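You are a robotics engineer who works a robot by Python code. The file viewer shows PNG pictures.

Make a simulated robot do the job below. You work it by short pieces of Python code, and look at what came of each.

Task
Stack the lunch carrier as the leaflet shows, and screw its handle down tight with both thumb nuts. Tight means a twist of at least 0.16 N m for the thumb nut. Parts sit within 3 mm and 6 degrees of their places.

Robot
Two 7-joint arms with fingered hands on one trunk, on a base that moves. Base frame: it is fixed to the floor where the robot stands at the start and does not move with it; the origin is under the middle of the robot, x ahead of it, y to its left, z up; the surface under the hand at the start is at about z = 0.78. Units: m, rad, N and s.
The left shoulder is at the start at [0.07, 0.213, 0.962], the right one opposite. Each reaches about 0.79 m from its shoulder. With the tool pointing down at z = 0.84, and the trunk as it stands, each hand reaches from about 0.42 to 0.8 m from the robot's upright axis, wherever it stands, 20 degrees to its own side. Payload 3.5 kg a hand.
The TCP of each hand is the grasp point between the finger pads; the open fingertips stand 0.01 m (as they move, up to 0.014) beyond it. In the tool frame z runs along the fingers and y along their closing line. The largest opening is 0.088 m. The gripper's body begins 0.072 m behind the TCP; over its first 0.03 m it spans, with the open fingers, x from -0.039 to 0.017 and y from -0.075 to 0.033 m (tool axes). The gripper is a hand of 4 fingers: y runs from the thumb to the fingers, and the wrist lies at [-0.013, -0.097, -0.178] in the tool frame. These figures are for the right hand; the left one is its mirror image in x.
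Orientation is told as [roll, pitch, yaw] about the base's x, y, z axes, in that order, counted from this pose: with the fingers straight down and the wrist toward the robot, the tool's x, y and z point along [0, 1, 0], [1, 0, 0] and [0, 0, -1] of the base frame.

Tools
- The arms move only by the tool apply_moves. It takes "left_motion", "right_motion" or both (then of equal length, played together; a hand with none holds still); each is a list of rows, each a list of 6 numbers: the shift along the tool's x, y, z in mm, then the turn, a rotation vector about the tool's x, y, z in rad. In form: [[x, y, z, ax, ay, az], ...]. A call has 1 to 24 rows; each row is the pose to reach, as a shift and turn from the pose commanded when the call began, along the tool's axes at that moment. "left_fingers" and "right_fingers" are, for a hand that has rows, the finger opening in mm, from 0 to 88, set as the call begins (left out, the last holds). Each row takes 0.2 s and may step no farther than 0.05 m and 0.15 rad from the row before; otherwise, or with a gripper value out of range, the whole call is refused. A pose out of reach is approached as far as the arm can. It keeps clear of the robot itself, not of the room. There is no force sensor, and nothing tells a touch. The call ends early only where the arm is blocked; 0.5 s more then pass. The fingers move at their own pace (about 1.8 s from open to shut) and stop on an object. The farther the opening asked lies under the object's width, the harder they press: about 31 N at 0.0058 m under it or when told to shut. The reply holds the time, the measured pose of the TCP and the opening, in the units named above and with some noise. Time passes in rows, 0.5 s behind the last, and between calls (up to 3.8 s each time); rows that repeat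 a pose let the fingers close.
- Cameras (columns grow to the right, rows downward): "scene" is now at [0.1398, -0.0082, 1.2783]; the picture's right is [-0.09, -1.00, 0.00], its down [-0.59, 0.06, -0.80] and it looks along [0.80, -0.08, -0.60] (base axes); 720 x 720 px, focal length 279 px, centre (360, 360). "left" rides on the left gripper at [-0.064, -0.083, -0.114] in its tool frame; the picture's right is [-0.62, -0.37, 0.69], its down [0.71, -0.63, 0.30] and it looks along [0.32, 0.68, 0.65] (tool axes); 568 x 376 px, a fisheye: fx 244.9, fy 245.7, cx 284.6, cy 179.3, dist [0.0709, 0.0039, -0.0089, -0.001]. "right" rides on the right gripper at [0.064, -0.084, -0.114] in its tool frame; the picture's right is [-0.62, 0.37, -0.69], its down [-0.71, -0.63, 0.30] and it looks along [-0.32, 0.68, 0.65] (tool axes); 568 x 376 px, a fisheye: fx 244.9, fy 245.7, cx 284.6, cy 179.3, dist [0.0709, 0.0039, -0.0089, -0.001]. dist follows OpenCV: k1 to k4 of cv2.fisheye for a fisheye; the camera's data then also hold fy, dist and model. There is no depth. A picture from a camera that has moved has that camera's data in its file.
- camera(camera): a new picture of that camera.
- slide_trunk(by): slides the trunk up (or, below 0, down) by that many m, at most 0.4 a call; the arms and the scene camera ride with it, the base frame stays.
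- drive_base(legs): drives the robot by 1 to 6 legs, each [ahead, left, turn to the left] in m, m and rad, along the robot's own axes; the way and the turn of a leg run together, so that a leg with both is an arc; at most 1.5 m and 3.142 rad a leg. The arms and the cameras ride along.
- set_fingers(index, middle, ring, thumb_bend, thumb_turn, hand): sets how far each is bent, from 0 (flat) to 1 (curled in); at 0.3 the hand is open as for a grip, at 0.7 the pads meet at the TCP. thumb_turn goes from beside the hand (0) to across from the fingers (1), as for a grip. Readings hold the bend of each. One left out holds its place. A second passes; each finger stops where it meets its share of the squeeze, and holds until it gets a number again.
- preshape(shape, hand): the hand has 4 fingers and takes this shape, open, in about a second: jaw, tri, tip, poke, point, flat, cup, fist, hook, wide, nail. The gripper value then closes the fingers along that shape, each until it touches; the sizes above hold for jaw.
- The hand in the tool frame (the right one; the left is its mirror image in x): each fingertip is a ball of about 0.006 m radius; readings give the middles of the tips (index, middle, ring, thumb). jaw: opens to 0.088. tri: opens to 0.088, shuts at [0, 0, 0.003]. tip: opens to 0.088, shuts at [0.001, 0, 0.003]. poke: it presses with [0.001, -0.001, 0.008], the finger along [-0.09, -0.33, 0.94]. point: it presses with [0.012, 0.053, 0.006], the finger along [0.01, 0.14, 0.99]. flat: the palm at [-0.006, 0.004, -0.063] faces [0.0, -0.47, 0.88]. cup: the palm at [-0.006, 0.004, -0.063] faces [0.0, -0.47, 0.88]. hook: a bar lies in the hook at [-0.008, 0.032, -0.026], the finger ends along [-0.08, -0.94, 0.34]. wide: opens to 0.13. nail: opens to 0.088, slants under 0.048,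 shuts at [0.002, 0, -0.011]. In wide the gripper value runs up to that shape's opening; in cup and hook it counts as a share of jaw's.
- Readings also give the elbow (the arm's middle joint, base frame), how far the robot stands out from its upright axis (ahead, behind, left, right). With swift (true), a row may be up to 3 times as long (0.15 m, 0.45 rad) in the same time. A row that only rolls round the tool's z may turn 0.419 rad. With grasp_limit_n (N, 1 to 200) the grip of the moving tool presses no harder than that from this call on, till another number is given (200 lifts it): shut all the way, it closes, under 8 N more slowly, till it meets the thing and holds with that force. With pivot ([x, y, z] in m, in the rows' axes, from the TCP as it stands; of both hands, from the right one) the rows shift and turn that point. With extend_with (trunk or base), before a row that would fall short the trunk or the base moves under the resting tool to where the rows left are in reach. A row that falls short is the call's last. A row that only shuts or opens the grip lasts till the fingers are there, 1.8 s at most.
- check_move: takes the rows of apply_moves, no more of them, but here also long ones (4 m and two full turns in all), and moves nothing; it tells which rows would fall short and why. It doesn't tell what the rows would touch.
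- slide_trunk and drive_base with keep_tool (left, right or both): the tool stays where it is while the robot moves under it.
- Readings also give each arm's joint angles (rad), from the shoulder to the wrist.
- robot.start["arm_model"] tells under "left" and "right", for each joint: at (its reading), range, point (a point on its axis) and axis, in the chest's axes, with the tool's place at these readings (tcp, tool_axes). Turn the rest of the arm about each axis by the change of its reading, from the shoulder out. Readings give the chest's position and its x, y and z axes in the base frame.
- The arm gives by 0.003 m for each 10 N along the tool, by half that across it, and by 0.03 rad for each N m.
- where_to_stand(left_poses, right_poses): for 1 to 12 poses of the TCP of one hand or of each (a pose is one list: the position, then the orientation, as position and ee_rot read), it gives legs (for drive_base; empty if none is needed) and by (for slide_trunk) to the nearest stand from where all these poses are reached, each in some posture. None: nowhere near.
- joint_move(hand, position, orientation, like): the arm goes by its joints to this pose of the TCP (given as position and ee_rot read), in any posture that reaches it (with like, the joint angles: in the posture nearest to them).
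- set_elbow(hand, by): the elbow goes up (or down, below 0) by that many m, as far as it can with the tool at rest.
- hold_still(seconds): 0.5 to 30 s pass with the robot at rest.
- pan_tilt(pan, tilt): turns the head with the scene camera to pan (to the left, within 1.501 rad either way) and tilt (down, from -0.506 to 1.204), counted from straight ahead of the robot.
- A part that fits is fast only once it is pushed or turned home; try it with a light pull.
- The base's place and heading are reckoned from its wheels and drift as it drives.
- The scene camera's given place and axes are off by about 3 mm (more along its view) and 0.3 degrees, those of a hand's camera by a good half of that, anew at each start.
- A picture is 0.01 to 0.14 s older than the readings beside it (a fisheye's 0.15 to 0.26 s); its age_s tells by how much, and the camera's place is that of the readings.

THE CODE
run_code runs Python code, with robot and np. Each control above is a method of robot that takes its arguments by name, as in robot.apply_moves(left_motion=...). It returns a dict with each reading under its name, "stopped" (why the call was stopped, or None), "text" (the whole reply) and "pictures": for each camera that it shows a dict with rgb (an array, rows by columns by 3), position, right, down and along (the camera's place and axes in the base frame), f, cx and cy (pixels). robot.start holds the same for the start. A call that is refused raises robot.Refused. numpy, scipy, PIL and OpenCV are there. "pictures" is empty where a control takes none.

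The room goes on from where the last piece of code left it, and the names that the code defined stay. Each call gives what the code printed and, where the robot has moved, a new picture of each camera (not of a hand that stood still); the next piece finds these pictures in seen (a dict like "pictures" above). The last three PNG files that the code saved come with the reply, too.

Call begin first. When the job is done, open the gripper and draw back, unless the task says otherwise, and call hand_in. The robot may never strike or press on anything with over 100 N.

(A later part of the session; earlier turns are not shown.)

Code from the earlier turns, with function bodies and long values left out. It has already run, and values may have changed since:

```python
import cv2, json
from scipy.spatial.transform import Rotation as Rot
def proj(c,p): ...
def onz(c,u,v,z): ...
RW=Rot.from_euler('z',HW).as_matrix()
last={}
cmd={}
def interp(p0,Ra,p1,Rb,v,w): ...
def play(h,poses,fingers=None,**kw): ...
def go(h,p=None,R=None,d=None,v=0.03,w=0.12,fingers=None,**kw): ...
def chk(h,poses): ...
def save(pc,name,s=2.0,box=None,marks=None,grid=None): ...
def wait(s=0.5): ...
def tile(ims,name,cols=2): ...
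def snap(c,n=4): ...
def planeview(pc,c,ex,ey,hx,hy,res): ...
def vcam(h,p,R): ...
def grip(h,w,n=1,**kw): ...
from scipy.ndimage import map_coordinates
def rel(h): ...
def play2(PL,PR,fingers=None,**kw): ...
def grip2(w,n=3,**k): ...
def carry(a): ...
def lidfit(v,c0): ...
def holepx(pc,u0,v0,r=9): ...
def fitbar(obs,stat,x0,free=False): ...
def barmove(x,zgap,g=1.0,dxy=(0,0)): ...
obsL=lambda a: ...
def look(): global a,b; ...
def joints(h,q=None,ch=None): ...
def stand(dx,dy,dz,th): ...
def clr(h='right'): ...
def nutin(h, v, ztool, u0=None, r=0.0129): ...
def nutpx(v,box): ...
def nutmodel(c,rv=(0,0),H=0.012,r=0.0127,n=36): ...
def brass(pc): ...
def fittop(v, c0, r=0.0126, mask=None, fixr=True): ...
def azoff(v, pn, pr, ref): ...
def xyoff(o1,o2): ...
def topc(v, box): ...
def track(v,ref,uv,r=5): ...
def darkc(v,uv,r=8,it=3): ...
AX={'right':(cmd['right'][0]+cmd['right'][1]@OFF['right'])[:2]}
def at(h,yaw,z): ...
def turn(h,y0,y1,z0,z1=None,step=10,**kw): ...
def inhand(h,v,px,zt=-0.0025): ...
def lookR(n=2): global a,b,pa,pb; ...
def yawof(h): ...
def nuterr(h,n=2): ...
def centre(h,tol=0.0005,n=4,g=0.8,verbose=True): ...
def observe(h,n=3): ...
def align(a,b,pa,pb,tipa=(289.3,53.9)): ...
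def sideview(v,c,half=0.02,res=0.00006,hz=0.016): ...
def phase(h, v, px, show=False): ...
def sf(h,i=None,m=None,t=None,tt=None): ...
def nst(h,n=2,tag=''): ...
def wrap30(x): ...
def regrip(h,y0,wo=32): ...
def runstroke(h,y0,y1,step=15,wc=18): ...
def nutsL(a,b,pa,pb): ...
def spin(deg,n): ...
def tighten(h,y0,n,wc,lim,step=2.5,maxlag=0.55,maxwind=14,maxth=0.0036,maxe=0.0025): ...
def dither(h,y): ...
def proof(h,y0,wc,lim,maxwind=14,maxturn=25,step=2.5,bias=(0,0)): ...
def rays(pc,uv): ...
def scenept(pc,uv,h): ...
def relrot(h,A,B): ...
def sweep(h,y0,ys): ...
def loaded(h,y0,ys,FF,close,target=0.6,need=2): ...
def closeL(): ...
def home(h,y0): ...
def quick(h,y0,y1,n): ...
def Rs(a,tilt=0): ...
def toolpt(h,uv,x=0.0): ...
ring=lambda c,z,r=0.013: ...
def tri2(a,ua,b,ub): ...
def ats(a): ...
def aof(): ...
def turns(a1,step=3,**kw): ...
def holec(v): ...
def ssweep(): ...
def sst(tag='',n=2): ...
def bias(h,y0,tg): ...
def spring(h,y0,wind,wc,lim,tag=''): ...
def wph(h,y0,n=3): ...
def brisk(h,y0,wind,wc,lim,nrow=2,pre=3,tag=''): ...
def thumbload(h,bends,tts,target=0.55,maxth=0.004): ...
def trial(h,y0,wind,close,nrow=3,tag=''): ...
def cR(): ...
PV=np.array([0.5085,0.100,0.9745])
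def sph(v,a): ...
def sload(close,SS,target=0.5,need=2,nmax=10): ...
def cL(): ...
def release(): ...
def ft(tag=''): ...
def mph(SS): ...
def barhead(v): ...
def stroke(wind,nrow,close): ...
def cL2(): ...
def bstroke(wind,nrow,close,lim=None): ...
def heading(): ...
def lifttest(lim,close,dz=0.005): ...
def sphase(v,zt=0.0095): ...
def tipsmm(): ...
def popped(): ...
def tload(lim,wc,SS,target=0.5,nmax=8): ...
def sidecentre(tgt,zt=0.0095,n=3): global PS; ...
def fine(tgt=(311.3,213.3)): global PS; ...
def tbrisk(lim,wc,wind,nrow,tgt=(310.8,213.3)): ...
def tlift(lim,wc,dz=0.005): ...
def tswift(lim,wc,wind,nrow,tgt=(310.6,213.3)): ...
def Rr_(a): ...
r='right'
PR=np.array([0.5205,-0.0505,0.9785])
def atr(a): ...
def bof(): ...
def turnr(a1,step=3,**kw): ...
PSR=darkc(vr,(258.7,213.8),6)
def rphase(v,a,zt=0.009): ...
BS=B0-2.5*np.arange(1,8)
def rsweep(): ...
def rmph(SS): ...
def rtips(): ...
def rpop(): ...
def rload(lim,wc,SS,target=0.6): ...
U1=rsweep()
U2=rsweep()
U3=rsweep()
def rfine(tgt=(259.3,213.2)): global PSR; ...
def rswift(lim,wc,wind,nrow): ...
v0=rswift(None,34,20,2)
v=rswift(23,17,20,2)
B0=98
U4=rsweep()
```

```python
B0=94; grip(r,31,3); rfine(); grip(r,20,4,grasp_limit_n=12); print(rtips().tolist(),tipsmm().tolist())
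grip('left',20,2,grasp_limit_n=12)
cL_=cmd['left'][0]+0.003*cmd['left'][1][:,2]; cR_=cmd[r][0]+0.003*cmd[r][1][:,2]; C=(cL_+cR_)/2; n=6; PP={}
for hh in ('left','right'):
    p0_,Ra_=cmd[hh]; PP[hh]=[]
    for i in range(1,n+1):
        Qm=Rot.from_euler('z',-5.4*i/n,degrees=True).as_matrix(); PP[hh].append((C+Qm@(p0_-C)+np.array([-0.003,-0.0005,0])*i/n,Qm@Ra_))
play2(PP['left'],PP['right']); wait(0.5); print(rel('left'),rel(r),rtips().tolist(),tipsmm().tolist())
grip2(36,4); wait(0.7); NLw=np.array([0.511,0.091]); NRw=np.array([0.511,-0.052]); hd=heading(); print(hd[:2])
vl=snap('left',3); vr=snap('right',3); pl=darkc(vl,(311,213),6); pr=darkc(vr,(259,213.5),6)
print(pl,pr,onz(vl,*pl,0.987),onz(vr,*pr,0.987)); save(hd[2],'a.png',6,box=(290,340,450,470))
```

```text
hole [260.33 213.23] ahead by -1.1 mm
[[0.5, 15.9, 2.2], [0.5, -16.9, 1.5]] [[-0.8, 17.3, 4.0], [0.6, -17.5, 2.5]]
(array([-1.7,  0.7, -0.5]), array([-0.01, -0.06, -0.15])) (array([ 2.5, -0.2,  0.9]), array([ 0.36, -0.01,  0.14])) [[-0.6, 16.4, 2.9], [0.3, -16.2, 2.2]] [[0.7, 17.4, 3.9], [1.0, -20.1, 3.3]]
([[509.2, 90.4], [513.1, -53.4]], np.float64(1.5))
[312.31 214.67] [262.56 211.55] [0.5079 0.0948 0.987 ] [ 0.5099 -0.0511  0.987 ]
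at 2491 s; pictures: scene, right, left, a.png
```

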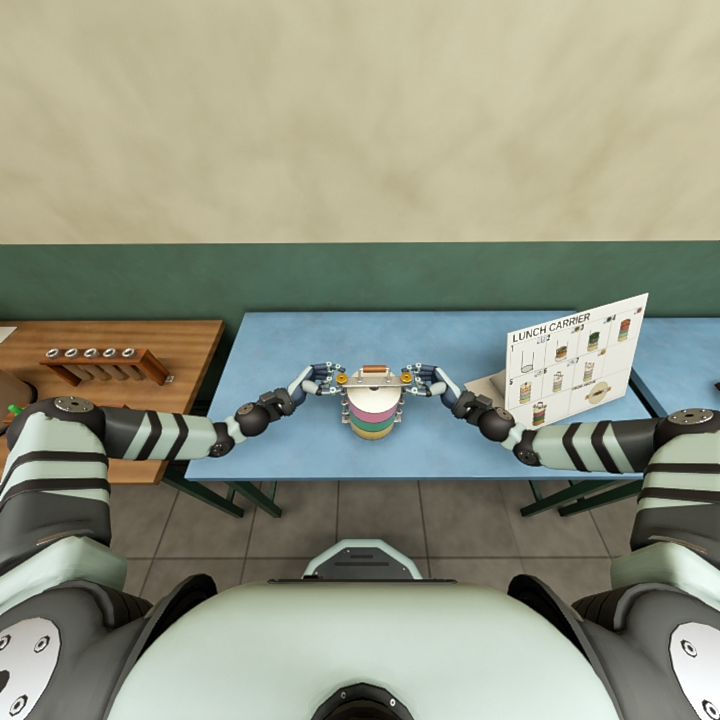

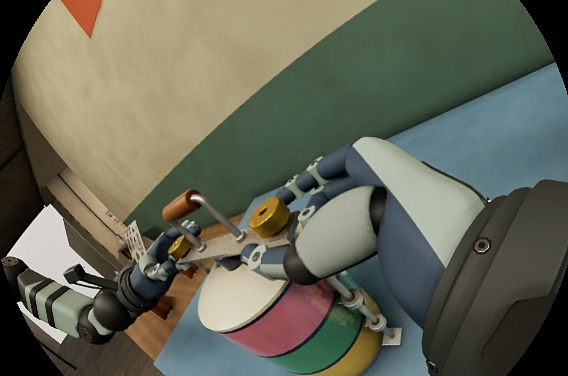

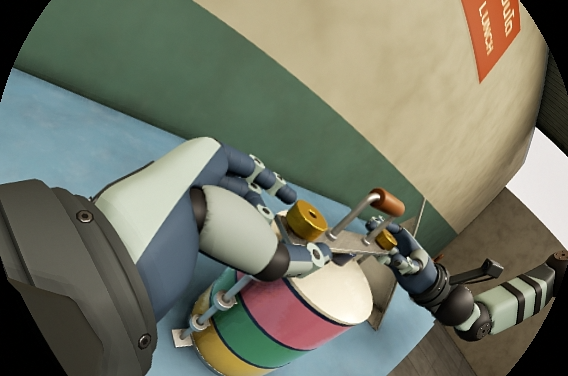

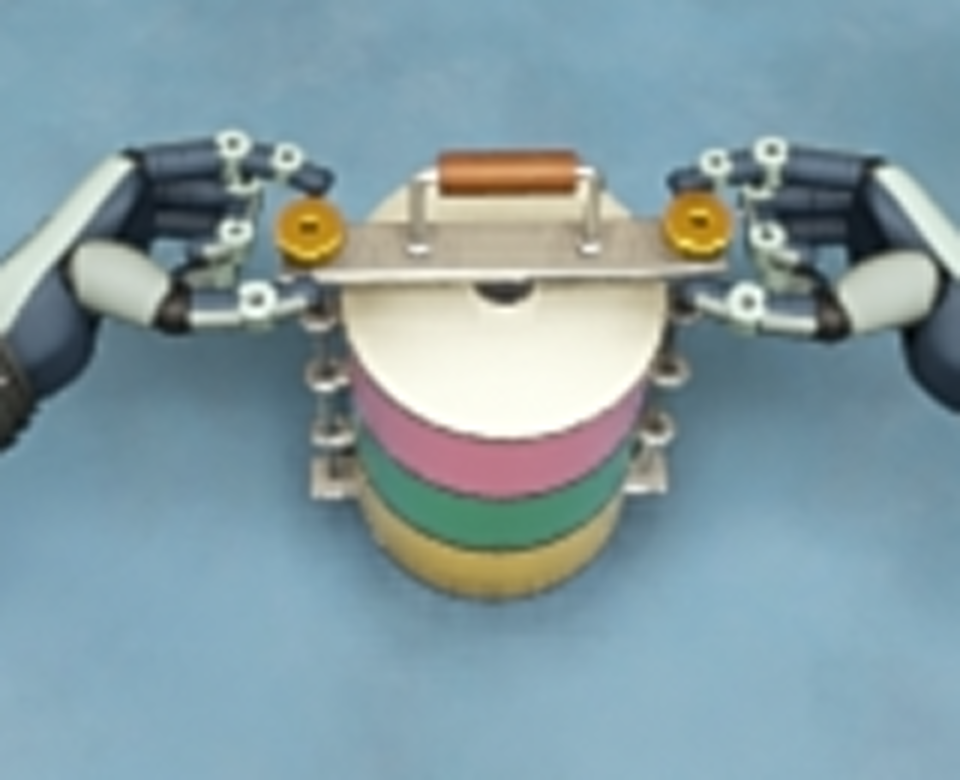

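```python
PV=cmd['left'][0]+0.003*cmd['left'][1][:,2]; PR=cmd[r][0]+0.003*cmd[r][1][:,2]
grip2(40,2); PS=pl.copy(); PSR=pr.copy(); A0=-80; AS=A0-2.5*np.arange(1,9); B0=98; BS=B0-2.5*np.arange(1,8); PR[:2]+=[0,-0.002]; PSR=np.array([260.5,212.])
X1=ssweep(); Y1=rsweep(); print('left',mph([X1]),'expected',round(7.5-3.9,1),' right',rmph([Y1]),'expected',round(20.7-3.9,1))
turns(-86); turnr(84)
go('left',d=-0.05*cmd['left'][1][:,2],v=0.012); go(r,d=-0.042*cmd[r][1][:,2],v=0.012)
go('left',p=[0.505,0.15,0.914],v=0.02); go(r,p=[0.507,-0.098,0.914],v=0.02); clr(r); wait(1.0)
vl=snap('left',5); vr=snap('right',5)
cl=[0.509,0.094,0.975]; cr=[0.511,-0.0515,0.975]
tile([sideview(vl,cl,0.026,0.00007,0.02),sideview(vr,cr,0.026,0.00007,0.02)],'a.png',2)
def wide(v):
    c=np.array([0.51,0.021,0.905]); d=c-v['position']; d[2]=0; d/=np.linalg.norm(d); return planeview(v,c,[d[1],-d[0],0],[0,0,-1],0.115,0.14,0.0003)
tile([wide(vl),wide(vr)],'b.png',2)
```

```text
left (np.float64(3.5), np.float64(0.89)) expected 3.6  right (np.float64(17.2), np.float64(0.43)) expected 16.8
tcp [ 0.508 -0.097  0.914] elbow [ 0.281 -0.381  1.108] leaf 0.115 handle 0.249 chest z 1.202
at 2519 s; pictures: scene, right, left, a.png, b.png
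```

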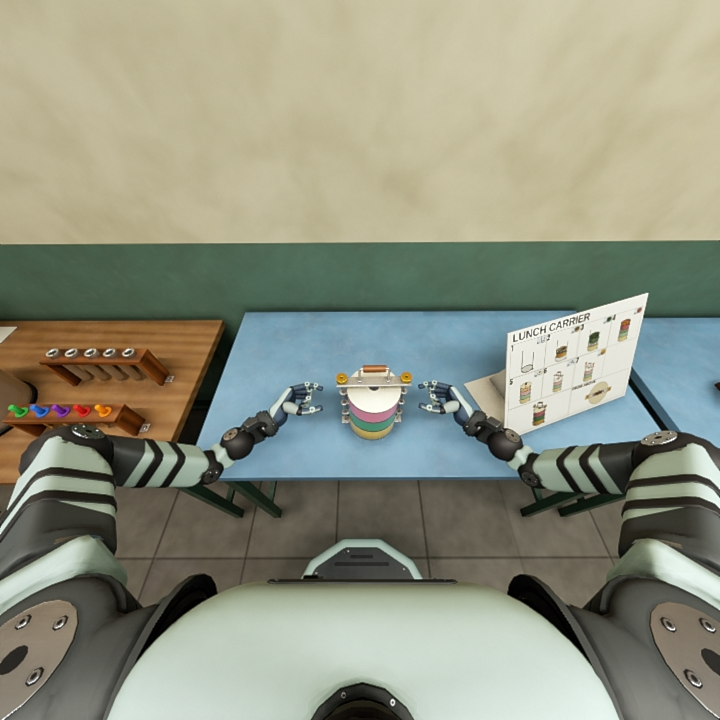

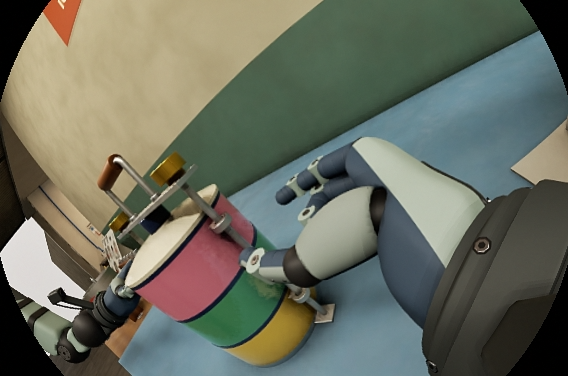

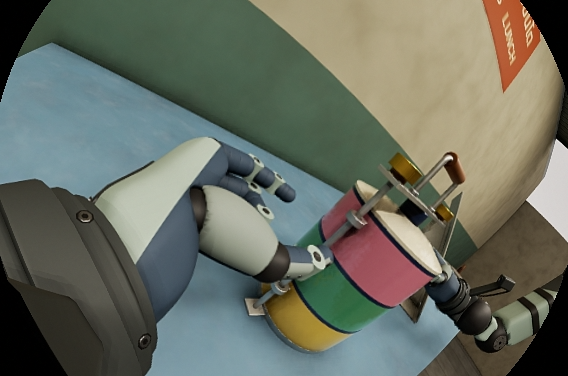

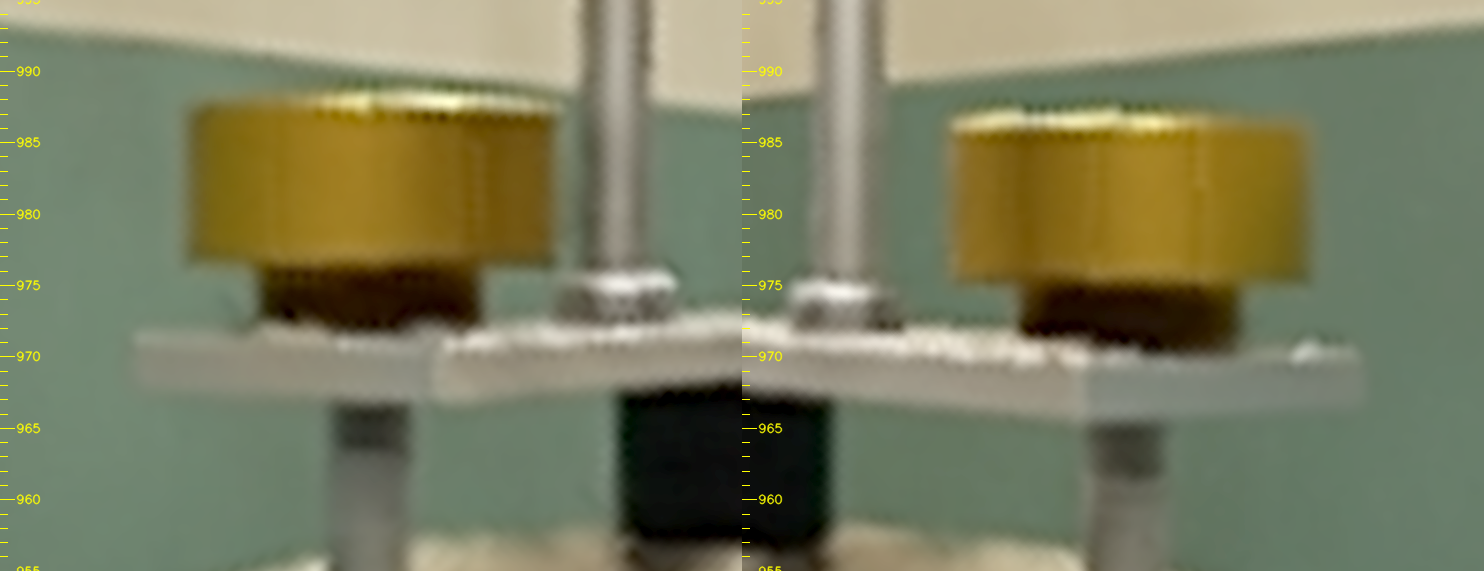

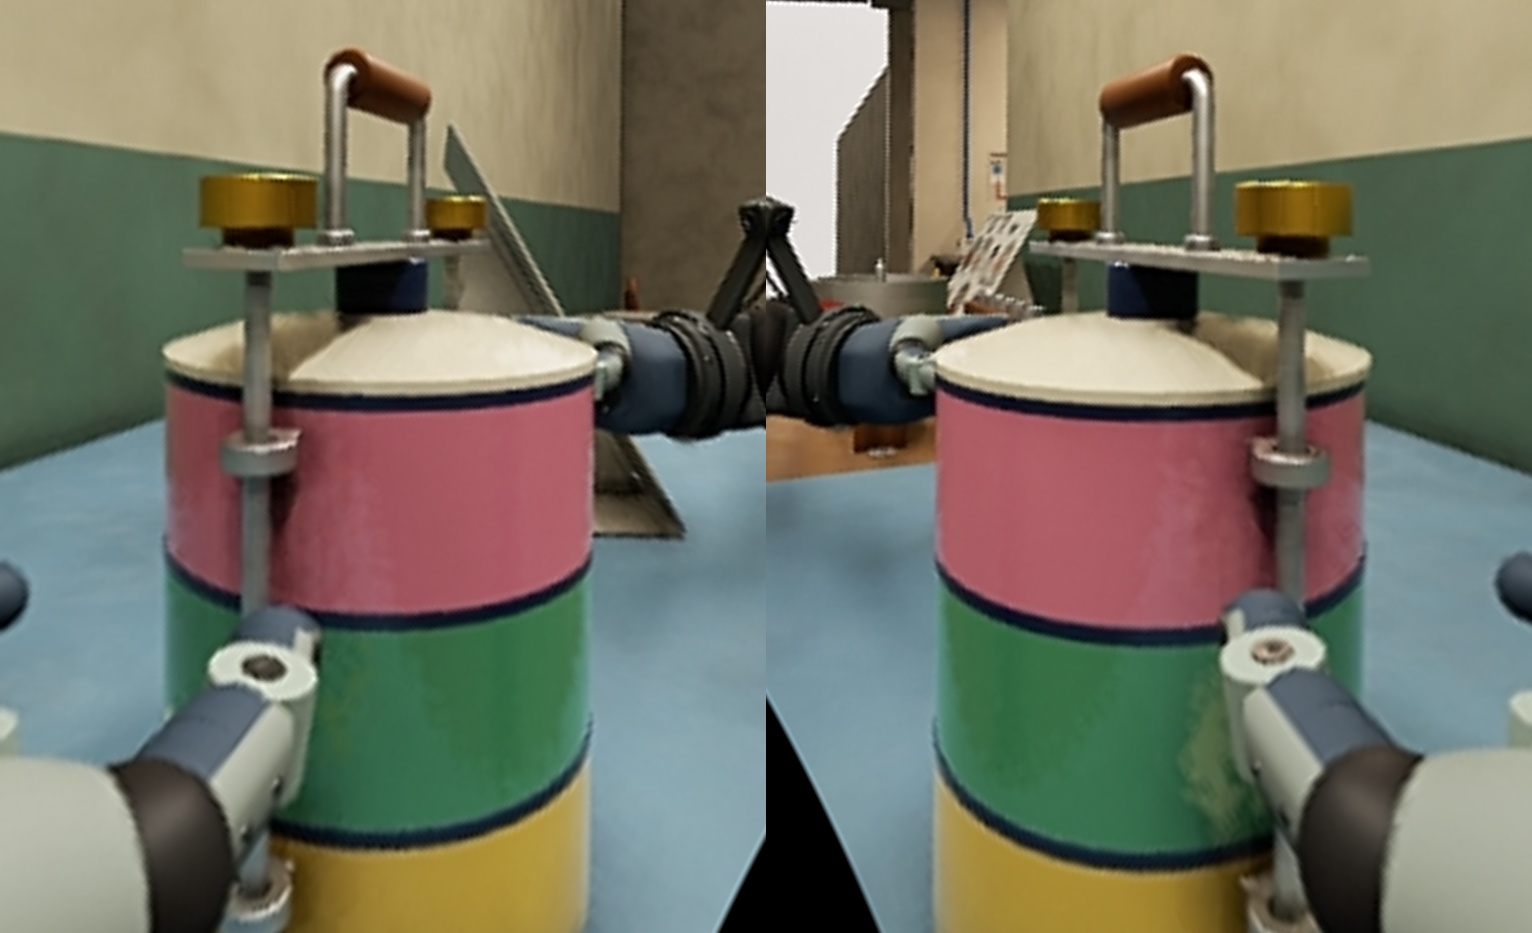

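```python
pr_=interp(*cmd[r],np.array([0.48,-0.115,1.0]),Rr_(76),0.02,0.1); pr_+=interp(*pr_[-1],np.array([0.46,-0.14,1.10]),Rr_(70),0.025,0.1)
pl_=interp(*cmd['left'],np.array([0.48,0.21,1.0]),Rs(-80),0.02,0.1); pl_+=interp(*pl_[-1],np.array([0.47,0.23,1.10]),Rs(-72),0.025,0.1)
tl_,tr_=chk('left',pl_),chk(r,pr_); print(tl_[:60],tr_[:60])
if tl_.startswith('every') and tr_.startswith('every'):
    play('left',pl_,fingers=60); play(r,pr_,fingers=60); clr(r); clr('left')
wait(2.0); vs=snap('scene',6); print(heading()[:2])
save(vs,'a.png',3,box=(180,270,700,500))
save(vs,'b.png',8,box=(495,285,660,445))
```

```text
every row is in reach
left fingertips at the last pose, as n every row is in reach
right fingertips at the last pose, as 
tcp [ 0.461 -0.139  1.099] elbow [ 0.108 -0.461  1.179] leaf 0.229 handle 0.281 chest z 1.201
tcp [0.47  0.232 1.096] elbow [0.122 0.556 1.185] leaf 0.657 handle 0.323 chest z 1.201
([[509.2, 90.3], [512.2, -53.2]], np.float64(1.2))
at 2527 s; pictures: scene, right, left, a.png, b.png
```

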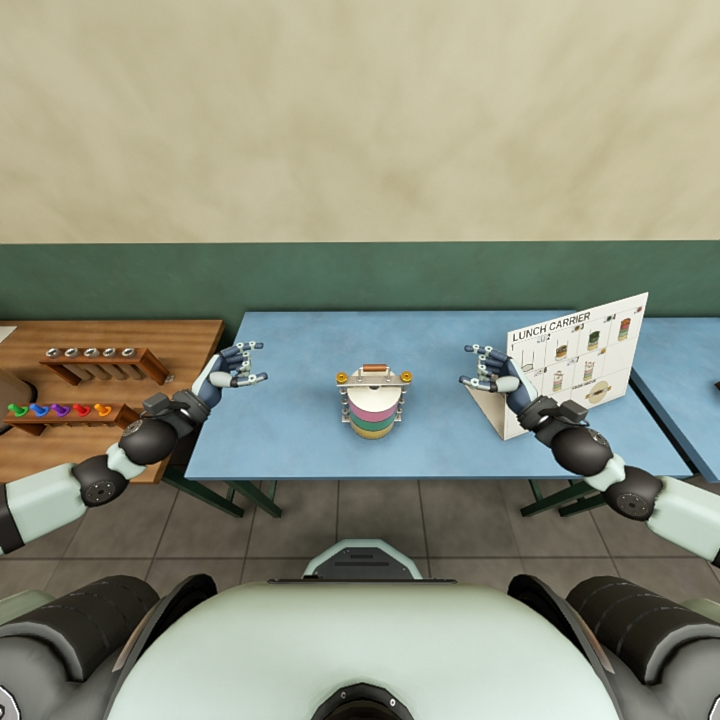

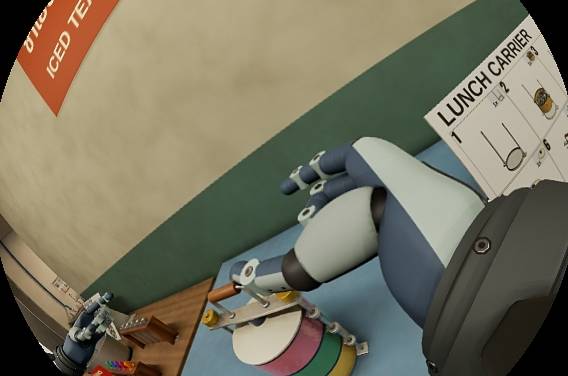

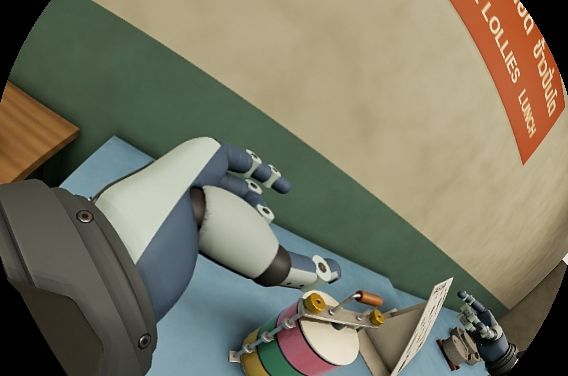

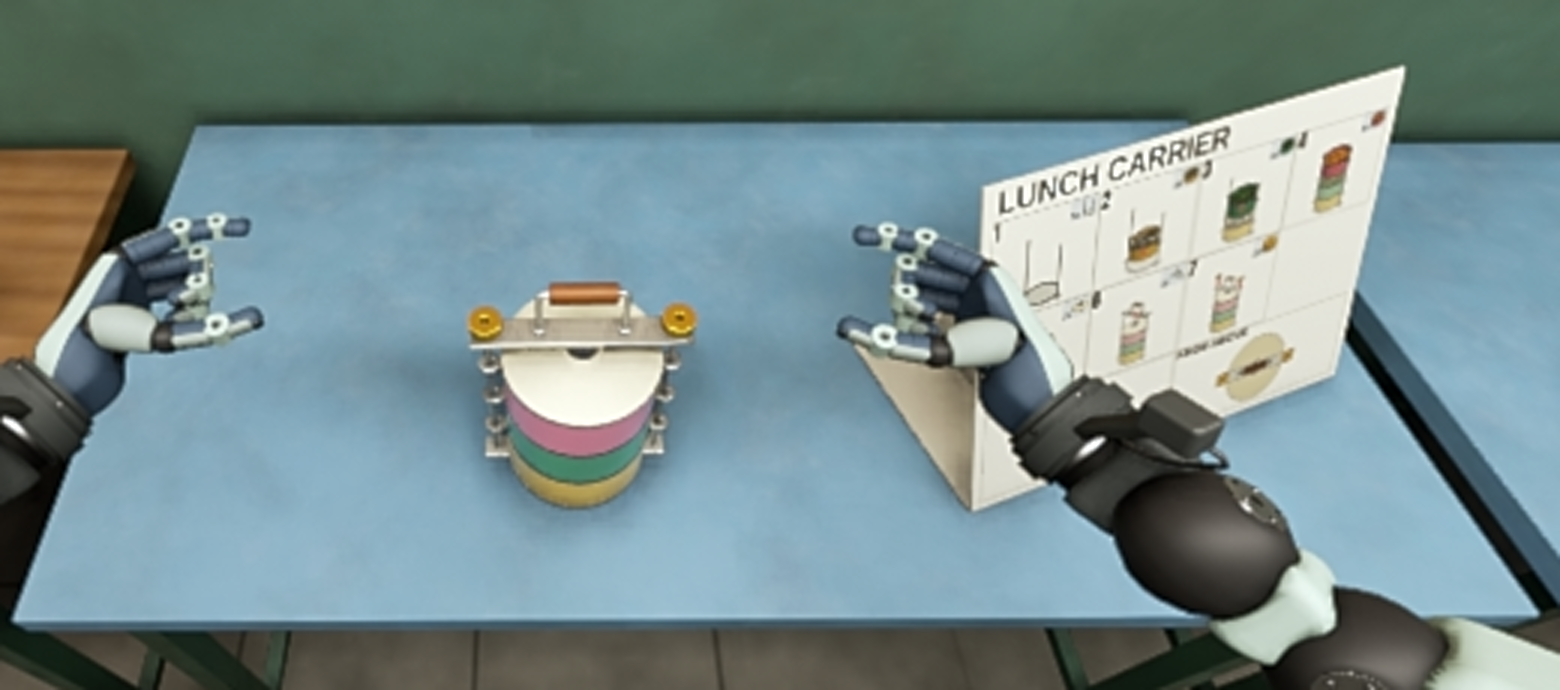

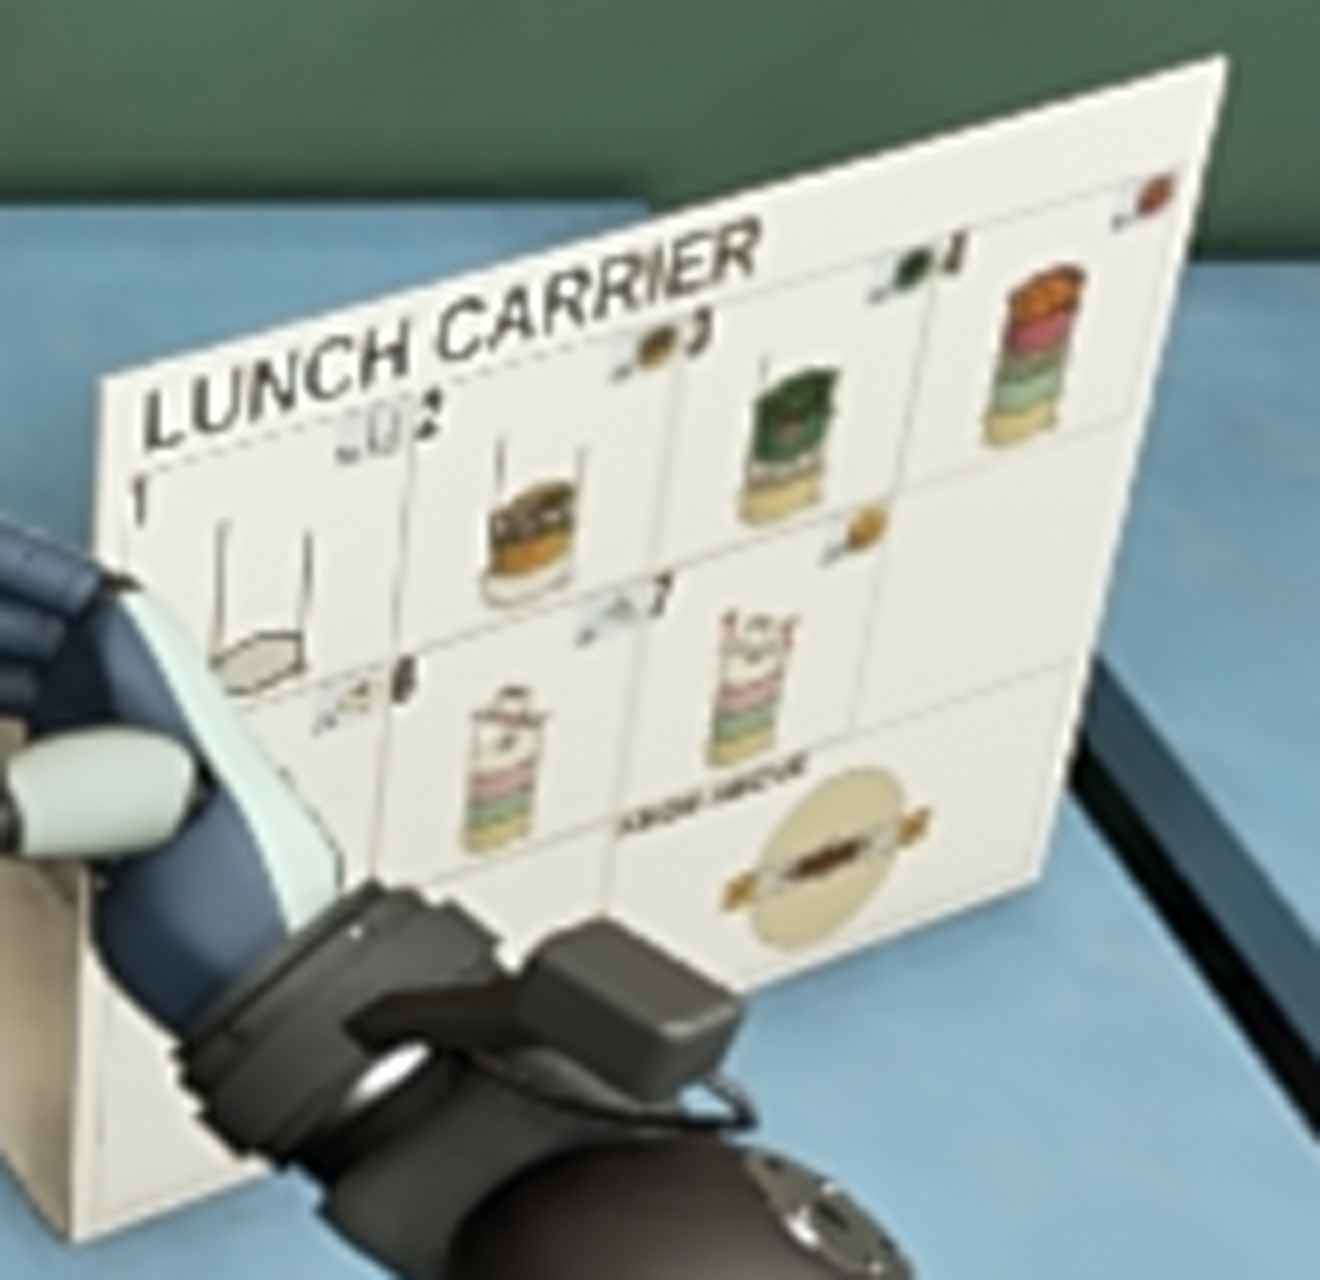

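Request:
hand_in()

```text
Handed in.
```

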